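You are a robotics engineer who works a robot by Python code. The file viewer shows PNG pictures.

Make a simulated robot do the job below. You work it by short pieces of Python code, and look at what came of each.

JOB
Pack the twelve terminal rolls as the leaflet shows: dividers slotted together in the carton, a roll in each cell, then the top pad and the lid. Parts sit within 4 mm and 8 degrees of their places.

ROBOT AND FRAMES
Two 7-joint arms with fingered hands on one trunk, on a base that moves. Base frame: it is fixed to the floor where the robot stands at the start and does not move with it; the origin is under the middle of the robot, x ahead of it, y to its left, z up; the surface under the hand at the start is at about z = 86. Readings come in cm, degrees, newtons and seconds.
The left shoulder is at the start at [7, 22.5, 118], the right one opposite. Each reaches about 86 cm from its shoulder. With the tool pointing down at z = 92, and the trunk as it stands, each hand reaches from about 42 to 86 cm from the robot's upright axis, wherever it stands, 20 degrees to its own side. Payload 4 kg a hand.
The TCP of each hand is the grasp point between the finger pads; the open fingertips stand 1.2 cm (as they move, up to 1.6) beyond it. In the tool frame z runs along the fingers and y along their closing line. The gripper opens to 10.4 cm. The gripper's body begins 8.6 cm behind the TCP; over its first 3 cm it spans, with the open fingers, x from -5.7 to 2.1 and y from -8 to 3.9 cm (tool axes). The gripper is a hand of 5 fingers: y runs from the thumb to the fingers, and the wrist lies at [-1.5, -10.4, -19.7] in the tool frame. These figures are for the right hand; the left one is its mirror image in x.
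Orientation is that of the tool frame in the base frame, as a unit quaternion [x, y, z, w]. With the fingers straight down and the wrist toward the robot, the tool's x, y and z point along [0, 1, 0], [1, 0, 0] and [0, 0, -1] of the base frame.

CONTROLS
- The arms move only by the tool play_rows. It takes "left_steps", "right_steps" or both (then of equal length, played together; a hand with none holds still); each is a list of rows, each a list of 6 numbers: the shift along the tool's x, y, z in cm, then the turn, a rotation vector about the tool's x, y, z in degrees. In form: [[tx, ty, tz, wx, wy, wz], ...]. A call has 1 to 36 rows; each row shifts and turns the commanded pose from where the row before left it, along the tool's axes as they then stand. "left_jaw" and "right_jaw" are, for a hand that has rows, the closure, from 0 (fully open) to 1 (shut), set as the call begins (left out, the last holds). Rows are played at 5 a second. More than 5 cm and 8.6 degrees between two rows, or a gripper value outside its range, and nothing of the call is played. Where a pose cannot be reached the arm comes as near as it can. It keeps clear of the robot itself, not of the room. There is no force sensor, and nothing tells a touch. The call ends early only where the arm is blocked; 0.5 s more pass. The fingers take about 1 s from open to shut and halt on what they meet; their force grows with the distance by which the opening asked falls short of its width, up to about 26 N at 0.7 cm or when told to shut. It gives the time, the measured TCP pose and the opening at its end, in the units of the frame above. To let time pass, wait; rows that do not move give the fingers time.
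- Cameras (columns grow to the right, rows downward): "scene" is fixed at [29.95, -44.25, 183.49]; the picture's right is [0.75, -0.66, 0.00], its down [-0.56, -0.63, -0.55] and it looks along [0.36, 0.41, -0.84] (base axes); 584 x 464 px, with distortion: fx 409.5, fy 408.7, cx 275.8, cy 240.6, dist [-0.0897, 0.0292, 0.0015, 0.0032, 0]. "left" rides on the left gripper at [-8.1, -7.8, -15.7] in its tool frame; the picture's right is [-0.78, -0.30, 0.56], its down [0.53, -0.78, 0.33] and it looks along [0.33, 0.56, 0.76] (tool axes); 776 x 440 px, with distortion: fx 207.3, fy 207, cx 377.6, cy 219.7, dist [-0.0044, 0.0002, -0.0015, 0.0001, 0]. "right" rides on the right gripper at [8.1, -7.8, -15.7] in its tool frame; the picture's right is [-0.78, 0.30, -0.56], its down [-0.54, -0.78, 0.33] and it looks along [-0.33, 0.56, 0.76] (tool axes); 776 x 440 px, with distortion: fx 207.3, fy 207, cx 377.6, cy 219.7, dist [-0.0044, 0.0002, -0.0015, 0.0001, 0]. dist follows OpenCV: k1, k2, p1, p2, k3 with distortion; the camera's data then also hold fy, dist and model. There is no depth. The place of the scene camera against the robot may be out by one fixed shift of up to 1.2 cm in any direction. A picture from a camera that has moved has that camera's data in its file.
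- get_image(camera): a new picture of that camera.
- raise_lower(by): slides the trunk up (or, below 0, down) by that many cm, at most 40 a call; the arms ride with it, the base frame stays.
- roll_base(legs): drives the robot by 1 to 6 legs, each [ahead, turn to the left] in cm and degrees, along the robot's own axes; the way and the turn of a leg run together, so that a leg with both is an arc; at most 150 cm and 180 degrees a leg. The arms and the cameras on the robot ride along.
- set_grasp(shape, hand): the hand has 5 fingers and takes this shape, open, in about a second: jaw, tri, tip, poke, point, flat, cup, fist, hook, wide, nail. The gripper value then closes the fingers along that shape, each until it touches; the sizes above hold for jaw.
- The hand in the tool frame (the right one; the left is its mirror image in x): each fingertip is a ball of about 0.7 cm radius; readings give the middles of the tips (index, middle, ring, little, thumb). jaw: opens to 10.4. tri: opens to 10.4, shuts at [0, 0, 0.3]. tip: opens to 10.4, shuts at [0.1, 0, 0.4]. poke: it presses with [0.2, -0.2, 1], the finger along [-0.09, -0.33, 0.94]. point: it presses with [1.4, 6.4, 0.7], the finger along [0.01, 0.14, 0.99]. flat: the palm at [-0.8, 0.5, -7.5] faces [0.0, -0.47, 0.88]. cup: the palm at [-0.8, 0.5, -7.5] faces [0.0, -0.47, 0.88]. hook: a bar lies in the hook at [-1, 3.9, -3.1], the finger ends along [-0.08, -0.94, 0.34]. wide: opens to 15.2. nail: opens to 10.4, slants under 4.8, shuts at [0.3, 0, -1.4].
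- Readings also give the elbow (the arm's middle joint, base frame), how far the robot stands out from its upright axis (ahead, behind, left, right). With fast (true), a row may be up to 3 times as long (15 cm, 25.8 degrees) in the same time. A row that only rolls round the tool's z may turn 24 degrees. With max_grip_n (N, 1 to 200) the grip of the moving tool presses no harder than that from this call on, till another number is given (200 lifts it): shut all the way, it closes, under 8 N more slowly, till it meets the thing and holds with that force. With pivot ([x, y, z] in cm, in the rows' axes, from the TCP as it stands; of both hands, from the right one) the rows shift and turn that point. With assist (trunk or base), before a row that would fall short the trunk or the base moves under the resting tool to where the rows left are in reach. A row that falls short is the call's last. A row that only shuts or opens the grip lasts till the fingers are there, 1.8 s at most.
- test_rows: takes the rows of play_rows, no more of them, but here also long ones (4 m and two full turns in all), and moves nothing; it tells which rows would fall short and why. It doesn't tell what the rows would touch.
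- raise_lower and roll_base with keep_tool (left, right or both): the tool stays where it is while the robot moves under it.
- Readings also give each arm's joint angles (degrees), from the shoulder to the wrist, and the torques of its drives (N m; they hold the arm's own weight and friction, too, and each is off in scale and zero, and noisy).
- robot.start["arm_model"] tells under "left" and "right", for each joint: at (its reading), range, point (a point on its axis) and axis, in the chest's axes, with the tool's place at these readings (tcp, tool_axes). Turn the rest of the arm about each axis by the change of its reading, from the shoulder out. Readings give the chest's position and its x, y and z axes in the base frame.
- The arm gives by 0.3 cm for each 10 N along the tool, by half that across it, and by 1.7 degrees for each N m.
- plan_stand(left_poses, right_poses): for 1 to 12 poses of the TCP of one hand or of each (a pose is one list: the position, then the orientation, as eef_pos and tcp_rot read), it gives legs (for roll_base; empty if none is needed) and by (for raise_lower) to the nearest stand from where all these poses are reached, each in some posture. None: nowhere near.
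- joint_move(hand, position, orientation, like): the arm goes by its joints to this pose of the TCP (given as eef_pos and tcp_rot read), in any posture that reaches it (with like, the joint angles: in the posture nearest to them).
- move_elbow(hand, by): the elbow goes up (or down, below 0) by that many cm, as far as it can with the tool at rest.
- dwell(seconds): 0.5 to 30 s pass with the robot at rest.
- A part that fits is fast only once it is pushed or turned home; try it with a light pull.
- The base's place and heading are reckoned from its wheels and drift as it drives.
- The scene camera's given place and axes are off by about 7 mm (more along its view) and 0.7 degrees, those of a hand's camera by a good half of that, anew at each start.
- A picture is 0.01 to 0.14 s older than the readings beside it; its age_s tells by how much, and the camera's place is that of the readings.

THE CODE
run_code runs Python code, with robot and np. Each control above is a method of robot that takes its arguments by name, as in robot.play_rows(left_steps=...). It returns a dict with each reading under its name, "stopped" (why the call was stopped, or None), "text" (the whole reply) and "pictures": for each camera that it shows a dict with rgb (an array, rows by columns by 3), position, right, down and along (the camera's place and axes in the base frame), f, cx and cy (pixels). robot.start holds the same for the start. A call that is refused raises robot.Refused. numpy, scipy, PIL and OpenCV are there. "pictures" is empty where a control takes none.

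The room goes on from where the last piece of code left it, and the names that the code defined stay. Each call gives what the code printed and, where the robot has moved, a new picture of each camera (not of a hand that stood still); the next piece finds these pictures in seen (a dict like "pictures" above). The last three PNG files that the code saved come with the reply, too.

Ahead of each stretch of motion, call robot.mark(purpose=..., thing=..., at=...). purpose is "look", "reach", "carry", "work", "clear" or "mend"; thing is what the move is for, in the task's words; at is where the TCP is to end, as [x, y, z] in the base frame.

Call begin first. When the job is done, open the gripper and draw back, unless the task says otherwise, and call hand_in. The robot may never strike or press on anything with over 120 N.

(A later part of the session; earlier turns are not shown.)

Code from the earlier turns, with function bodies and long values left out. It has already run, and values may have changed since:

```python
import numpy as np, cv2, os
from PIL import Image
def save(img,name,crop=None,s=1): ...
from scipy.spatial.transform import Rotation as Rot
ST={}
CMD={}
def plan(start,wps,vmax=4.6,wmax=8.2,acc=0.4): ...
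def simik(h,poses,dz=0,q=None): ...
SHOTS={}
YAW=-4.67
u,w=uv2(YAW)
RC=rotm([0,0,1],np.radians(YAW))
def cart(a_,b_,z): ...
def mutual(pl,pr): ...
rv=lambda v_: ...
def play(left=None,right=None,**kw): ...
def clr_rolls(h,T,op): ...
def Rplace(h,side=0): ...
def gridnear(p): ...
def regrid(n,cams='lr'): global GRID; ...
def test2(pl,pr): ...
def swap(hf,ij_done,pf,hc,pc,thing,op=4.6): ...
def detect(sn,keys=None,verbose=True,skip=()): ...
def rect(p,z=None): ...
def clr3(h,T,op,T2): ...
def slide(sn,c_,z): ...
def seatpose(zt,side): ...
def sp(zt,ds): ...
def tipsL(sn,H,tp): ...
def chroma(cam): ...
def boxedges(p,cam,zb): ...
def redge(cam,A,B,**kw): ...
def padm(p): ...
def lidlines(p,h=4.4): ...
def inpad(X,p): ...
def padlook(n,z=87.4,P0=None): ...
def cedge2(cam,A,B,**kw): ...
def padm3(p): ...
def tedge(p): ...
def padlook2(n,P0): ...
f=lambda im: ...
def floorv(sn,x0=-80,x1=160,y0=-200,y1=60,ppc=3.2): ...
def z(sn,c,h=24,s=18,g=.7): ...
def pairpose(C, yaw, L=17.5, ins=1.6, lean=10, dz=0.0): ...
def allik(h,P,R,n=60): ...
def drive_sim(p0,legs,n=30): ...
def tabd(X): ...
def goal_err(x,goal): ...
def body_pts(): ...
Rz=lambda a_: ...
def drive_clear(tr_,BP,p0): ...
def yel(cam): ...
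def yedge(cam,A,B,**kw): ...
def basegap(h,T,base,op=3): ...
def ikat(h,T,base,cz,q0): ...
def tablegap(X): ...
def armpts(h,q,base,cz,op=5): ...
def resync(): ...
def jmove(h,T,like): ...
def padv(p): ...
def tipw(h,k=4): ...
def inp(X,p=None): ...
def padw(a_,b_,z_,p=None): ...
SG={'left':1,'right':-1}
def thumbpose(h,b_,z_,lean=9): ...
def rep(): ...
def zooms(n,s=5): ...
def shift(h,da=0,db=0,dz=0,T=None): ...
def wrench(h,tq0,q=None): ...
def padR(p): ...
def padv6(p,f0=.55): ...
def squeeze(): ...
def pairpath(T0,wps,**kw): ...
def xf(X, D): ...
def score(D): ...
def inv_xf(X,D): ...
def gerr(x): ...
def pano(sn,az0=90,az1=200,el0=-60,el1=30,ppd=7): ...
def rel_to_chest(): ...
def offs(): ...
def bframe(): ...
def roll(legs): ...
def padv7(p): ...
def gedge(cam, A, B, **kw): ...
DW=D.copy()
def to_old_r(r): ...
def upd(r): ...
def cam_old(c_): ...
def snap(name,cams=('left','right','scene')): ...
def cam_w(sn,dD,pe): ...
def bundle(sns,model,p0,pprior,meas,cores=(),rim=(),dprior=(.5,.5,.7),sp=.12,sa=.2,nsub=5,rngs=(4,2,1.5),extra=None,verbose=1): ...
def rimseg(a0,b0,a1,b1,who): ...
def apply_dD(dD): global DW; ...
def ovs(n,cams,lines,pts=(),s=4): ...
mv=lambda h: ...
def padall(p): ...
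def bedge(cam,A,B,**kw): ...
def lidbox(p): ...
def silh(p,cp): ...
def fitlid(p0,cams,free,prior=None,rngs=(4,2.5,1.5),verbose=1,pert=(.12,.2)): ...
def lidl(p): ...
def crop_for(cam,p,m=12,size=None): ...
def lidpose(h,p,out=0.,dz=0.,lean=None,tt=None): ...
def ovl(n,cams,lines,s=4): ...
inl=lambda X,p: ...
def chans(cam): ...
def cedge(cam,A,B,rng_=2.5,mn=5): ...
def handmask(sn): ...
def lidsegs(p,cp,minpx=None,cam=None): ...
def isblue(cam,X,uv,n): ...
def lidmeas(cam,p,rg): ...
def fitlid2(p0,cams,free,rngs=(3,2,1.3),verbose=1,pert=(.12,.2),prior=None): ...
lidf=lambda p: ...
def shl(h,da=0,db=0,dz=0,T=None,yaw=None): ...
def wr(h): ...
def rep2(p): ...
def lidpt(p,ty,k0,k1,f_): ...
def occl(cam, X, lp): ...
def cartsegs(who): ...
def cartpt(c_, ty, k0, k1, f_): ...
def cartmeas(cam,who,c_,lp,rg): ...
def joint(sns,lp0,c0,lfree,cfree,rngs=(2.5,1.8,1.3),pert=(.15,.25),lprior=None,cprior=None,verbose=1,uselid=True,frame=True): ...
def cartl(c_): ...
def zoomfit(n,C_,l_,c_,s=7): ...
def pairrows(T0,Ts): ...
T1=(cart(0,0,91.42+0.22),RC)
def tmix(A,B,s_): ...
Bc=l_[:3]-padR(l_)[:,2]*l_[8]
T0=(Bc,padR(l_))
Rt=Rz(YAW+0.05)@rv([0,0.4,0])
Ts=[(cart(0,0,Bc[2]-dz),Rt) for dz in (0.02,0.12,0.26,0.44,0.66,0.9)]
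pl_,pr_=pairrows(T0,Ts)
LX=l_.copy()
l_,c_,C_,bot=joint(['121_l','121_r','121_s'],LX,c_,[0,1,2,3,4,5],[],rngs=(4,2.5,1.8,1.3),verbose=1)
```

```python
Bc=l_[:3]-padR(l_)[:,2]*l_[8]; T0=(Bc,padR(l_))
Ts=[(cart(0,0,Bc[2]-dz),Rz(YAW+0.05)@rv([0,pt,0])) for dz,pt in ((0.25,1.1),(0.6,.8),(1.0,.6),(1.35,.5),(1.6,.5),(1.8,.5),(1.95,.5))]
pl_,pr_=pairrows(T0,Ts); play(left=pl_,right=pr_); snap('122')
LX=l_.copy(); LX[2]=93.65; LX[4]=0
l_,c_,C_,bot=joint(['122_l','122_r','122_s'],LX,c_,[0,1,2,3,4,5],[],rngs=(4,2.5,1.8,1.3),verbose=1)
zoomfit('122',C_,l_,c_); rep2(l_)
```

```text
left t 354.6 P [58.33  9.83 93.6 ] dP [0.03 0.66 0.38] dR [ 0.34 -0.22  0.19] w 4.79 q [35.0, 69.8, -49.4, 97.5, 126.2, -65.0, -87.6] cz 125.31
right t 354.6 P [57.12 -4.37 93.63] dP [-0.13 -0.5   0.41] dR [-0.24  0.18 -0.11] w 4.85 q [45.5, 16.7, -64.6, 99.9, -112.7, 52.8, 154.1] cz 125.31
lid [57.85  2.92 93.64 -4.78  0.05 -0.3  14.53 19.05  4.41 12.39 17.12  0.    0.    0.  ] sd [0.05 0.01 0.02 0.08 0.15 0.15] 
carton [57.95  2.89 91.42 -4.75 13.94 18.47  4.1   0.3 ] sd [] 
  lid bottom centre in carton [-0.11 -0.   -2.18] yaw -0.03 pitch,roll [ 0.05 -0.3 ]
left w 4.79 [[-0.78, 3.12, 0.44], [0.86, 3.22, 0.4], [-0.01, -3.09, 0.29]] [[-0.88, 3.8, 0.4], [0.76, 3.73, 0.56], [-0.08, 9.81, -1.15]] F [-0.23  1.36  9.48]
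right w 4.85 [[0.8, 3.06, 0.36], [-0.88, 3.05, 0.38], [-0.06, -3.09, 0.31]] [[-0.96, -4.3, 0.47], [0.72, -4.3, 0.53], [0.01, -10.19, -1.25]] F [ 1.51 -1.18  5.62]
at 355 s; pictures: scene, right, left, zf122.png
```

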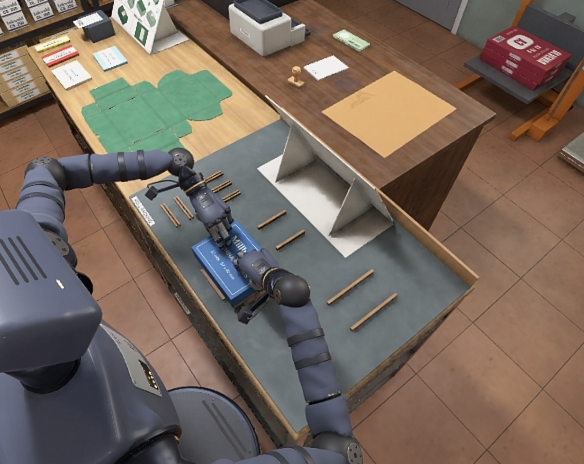

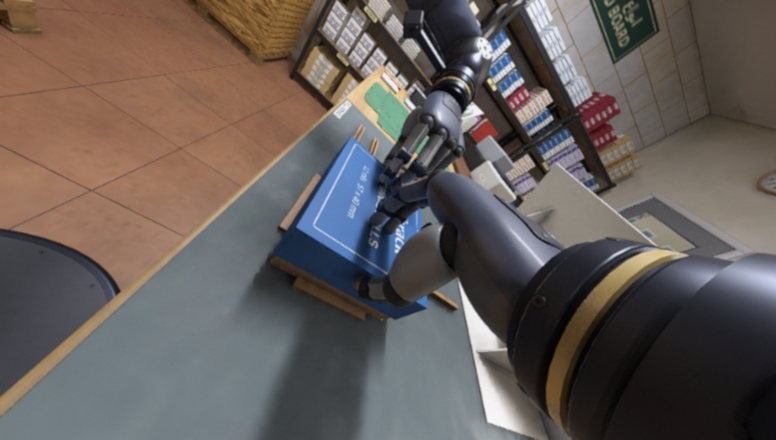

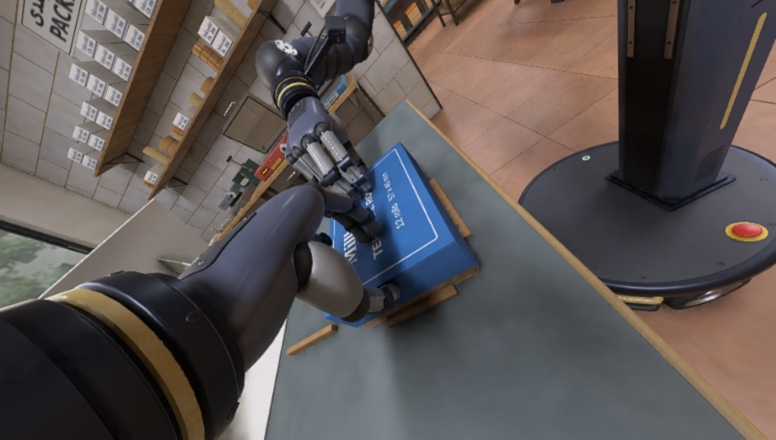

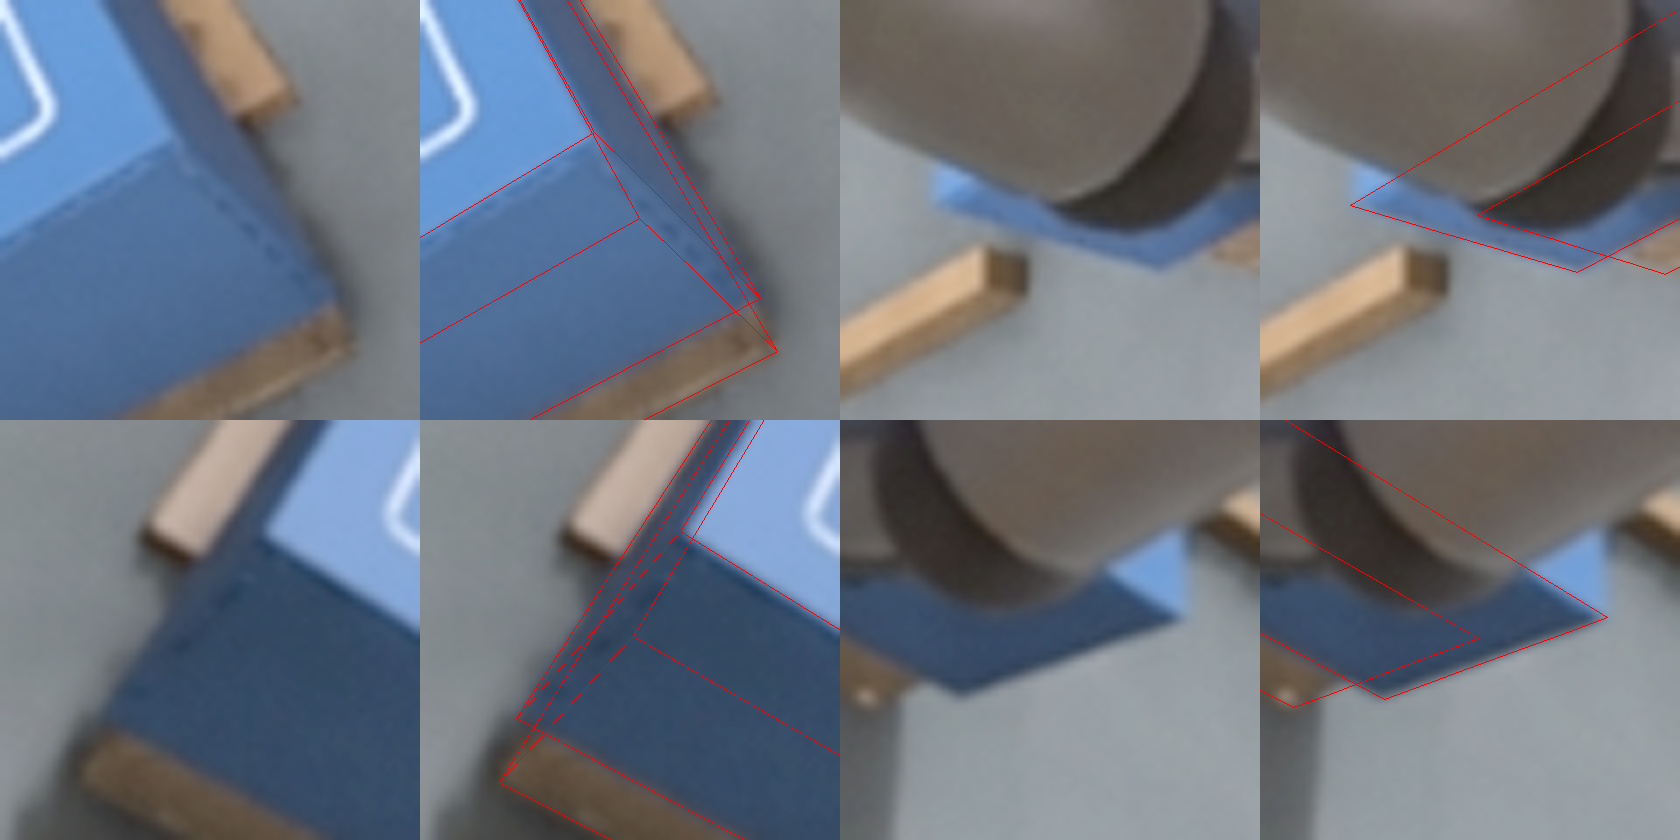

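```python
robot.mark(purpose='clear',thing='lid',at=[float(v) for v in xf(cart(-5,0,106),DW)[0]])
st=[(.7,.3),(1.2,.7),(1.8,1.6),(2.6,3.0),(3.6,4.6),(4.4,5.8)]
p1={h:[(CMD[h][0]+w*SG[h]*o_+[0,0,z_],CMD[h][1]) for o_,z_ in st] for h in SG}
p2={h:plan(p1[h][-1],[(p1[h][-1][0]+w*SG[h]*(7 if h=='left' else 12)-u*4+[0,0,7],p1[h][-1][1],0,3.0)],acc=0.3) for h in SG}
print(test2(p1['left']+p2['left'],p1['right']+p2['right'])[:25],mutual(p1['left'],p1['right']))
for h in SG: print(simik(h,p1[h]+p2[h]))
play(left=p1['left'],right=p1['right'],left_jaw=0.25,right_jaw=0.25); snap('123')
play(left=p2['left'],right=p2['right'],left_jaw=0.0,right_jaw=0.0); snap('124')
for n in ('123','124'): l2,c2,C2,bot=joint([n+'_l',n+'_r',n+'_s'],l_,c_,[0,1,2,3,4,5],[],rngs=(3,2,1.3),verbose=1)
save(SHOTS['124_s']['rgb'],'final_s.png',crop=(120,130,490,460),s=4)
```

```text
every row is in reach
lef 5.1
(array([ 38.  ,  88.02, -42.52,  95.34, 142.22, -81.52, -92.67]), np.float64(0.02), np.float64(21.8))
(array([ 48.24,  44.14, -48.57, 127.2 , -92.01,  62.23, 157.67]), np.float64(0.02), np.float64(13.3))
left t 356.2 P [58.65 13.79 99.14] dP [-0.02  0.24  0.12] dR [ 0.    0.09 -0.1 ] w 7.81 q [37.6, 74.8, -45.1, 96.2, 131.1, -72.9, -87.2] cz 125.18
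right t 356.2 P [56.86 -8.38 99.14] dP [-0.02 -0.12  0.12] dR [ 0.    0.19 -0.22] w 7.78 q [48.6, 23.0, -59.7, 108.5, -107.5, 58.2, 157.3] cz 125.18
left t 358.1 P [ 55.17  21.15 106.08] dP [-0.09  0.3   0.06] dR [ 0.    0.09 -0.1 ] w 10.04 q [36.7, 88.0, -40.7, 94.9, 142.2, -82.2, -92.6] cz 125.2
right t 358.1 P [ 51.84 -20.01 106.02] dP [-0.07 -0.13  0.  ] dR [ 0.    0.19 -0.22] w 9.78 q [48.3, 44.3, -48.3, 127.3, -91.7, 62.4, 157.8] cz 125.2
lid [57.86  2.91 93.66 -4.78  0.23 -0.19 14.53 19.05  4.41 12.39 17.12  0.    0.    0.  ] sd [0.05 0.02 0.03 0.12 0.2  0.14] 
carton [57.95  2.89 91.42 -4.75 13.94 18.47  4.1   0.3 ] sd [] 
  lid bottom centre in carton [-0.12 -0.   -2.17] yaw -0.03 pitch,roll [ 0.23 -0.19]
lid [57.84  2.88 93.66 -4.72  0.02 -0.04 14.53 19.05  4.41 12.39 17.12  0.    0.    0.  ] sd [0.05 0.02 0.03 0.11 0.18 0.12] 
carton [57.95  2.89 91.42 -4.75 13.94 18.47  4.1   0.3 ] sd [] 
  lid bottom centre in carton [-0.11 -0.03 -2.17] yaw 0.03 pitch,roll [ 0.02 -0.04]
at 360 s; pictures: scene, right, left, final_s.png
```

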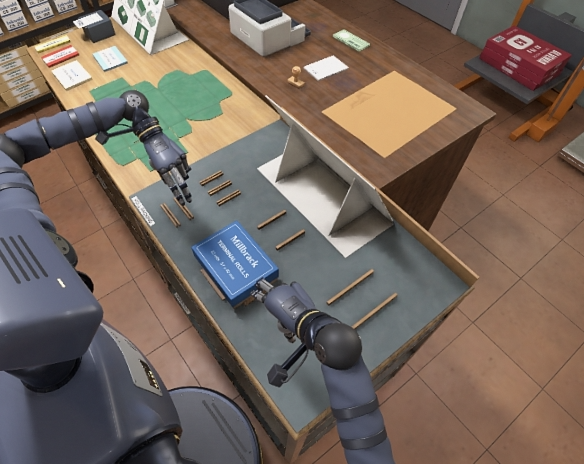

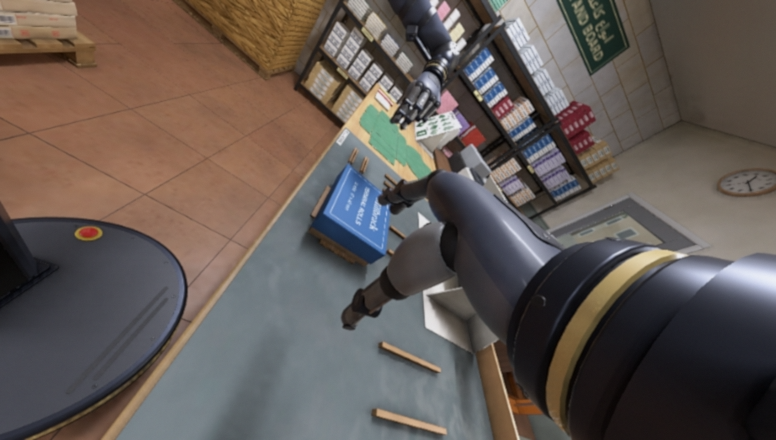

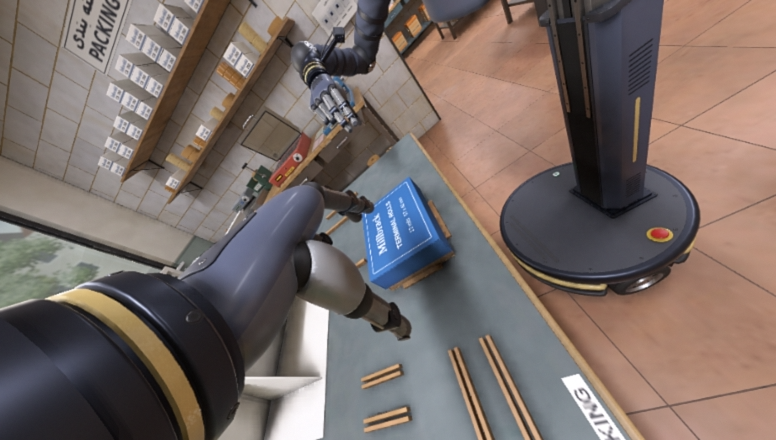

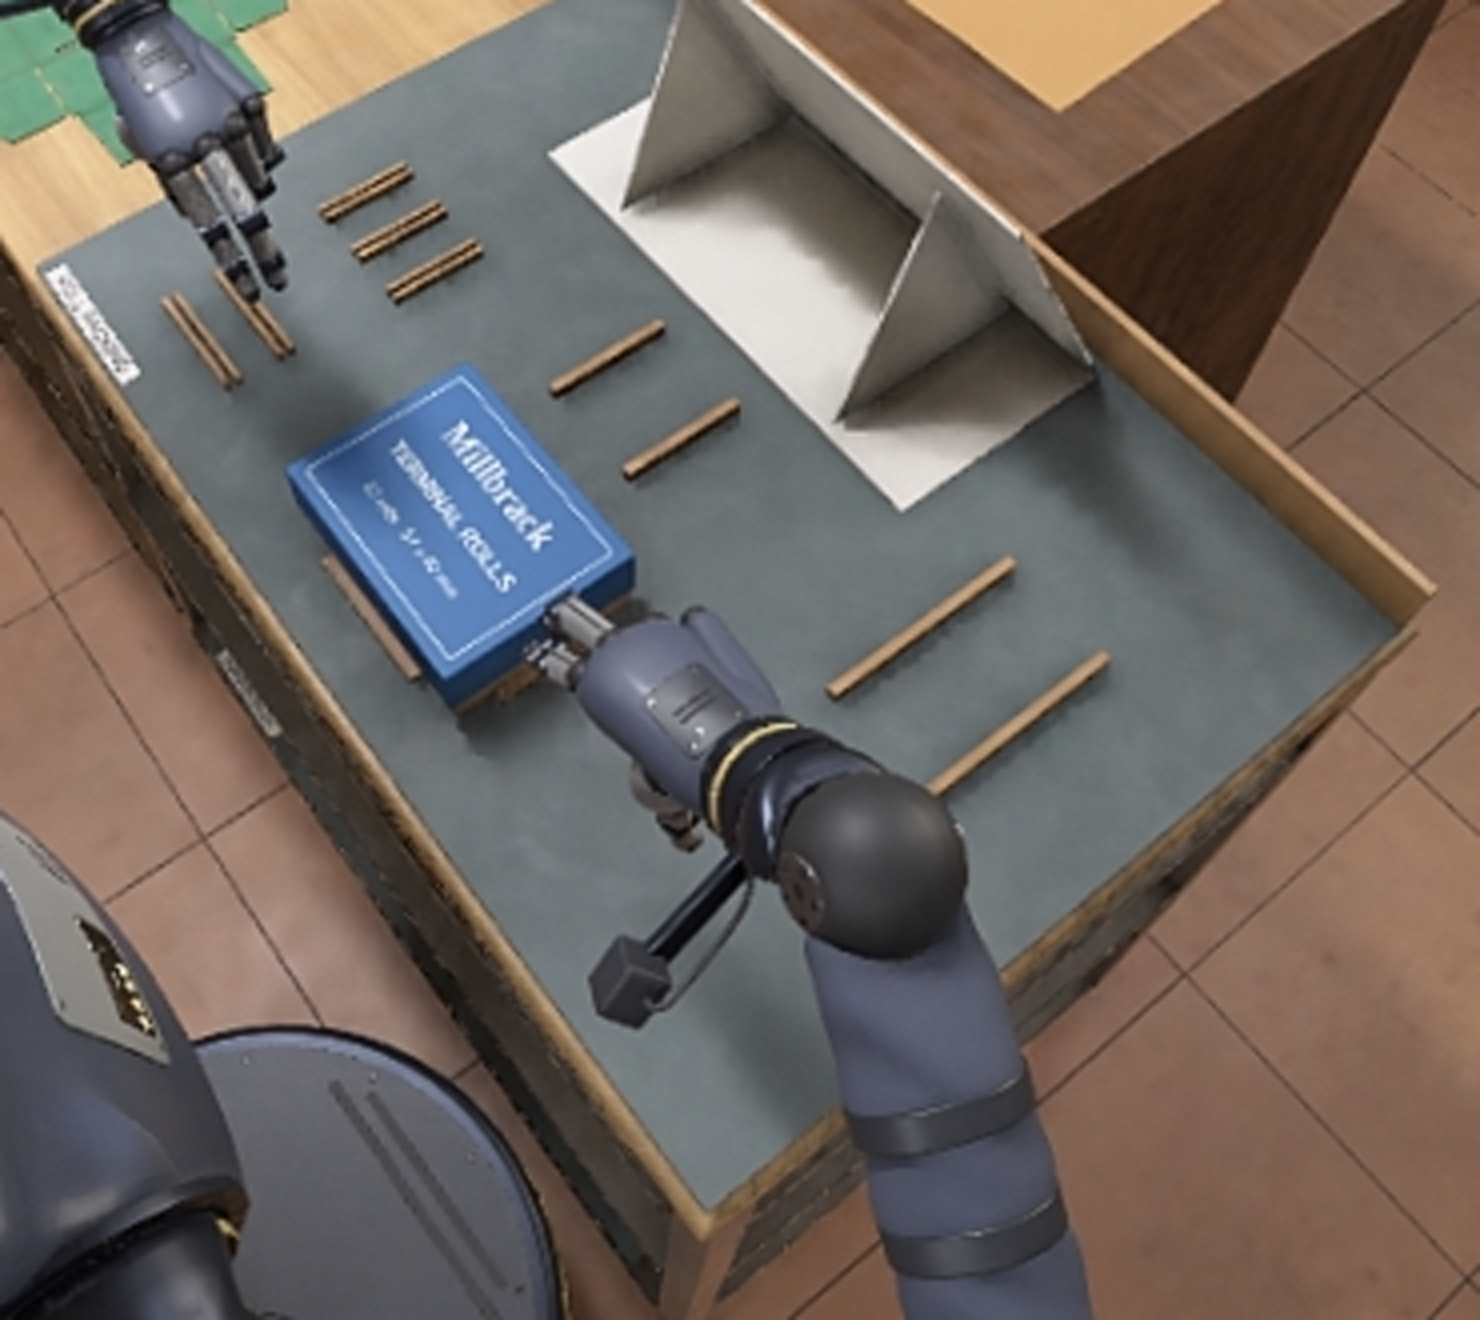

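```python
A=SHOTS['0_s']['rgb'].astype(np.float32); B=SHOTS['124_s']['rgb'].astype(np.float32); B2=B*(np.median(A,axis=(0,1))/np.median(B,axis=(0,1)))
df=np.clip(cv2.GaussianBlur(abs(A-B2).max(2),(0,0),0.8)*4,0,255).astype(np.uint8)
Image.fromarray(cv2.resize(np.hstack([A.astype(np.uint8),B.astype(np.uint8),np.dstack([df]*3)]),None,fx=1.1,fy=1.1)).save('final_diff.png')
print(ST['left_gripper_width'],ST['right_gripper_width'],ST['t'])
```

```text
10.04 9.78 358.1
at 360 s; pictures: final_diff.png
```

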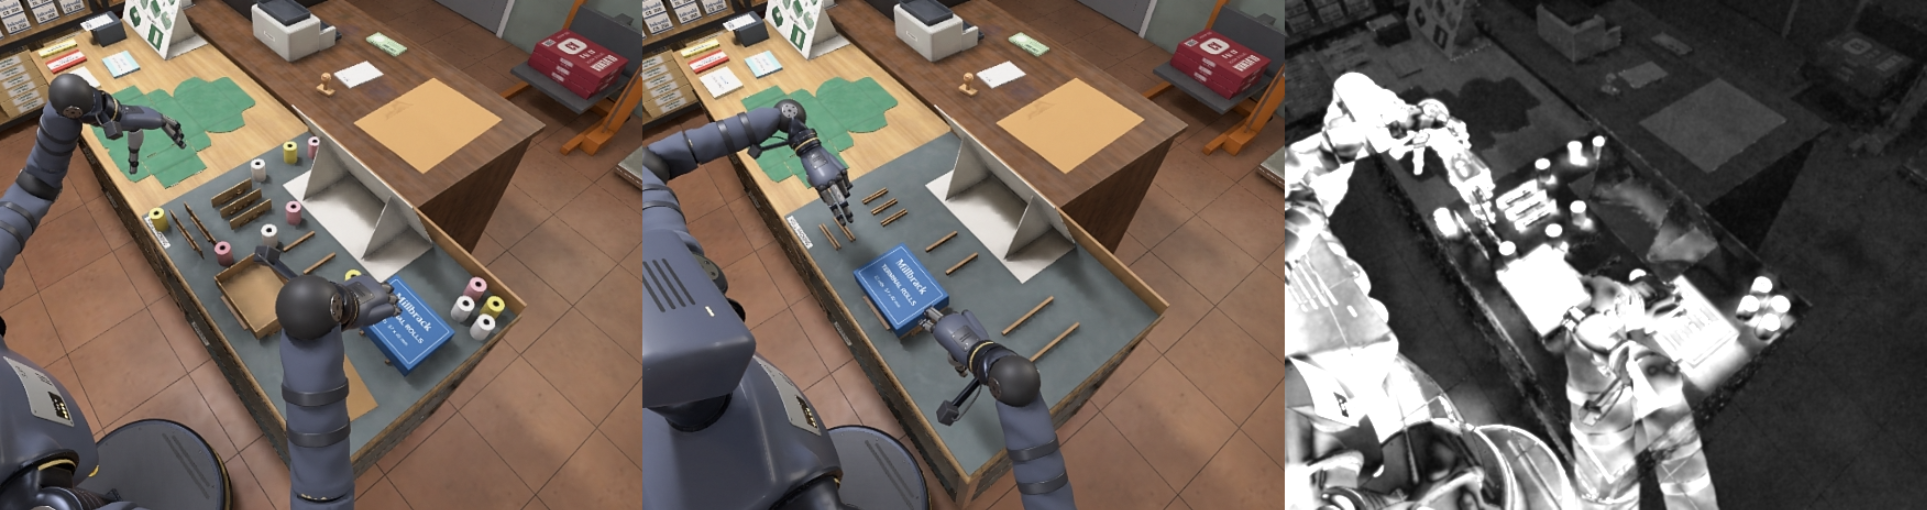

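Request:
hand_in()

```text
Handed in.
```

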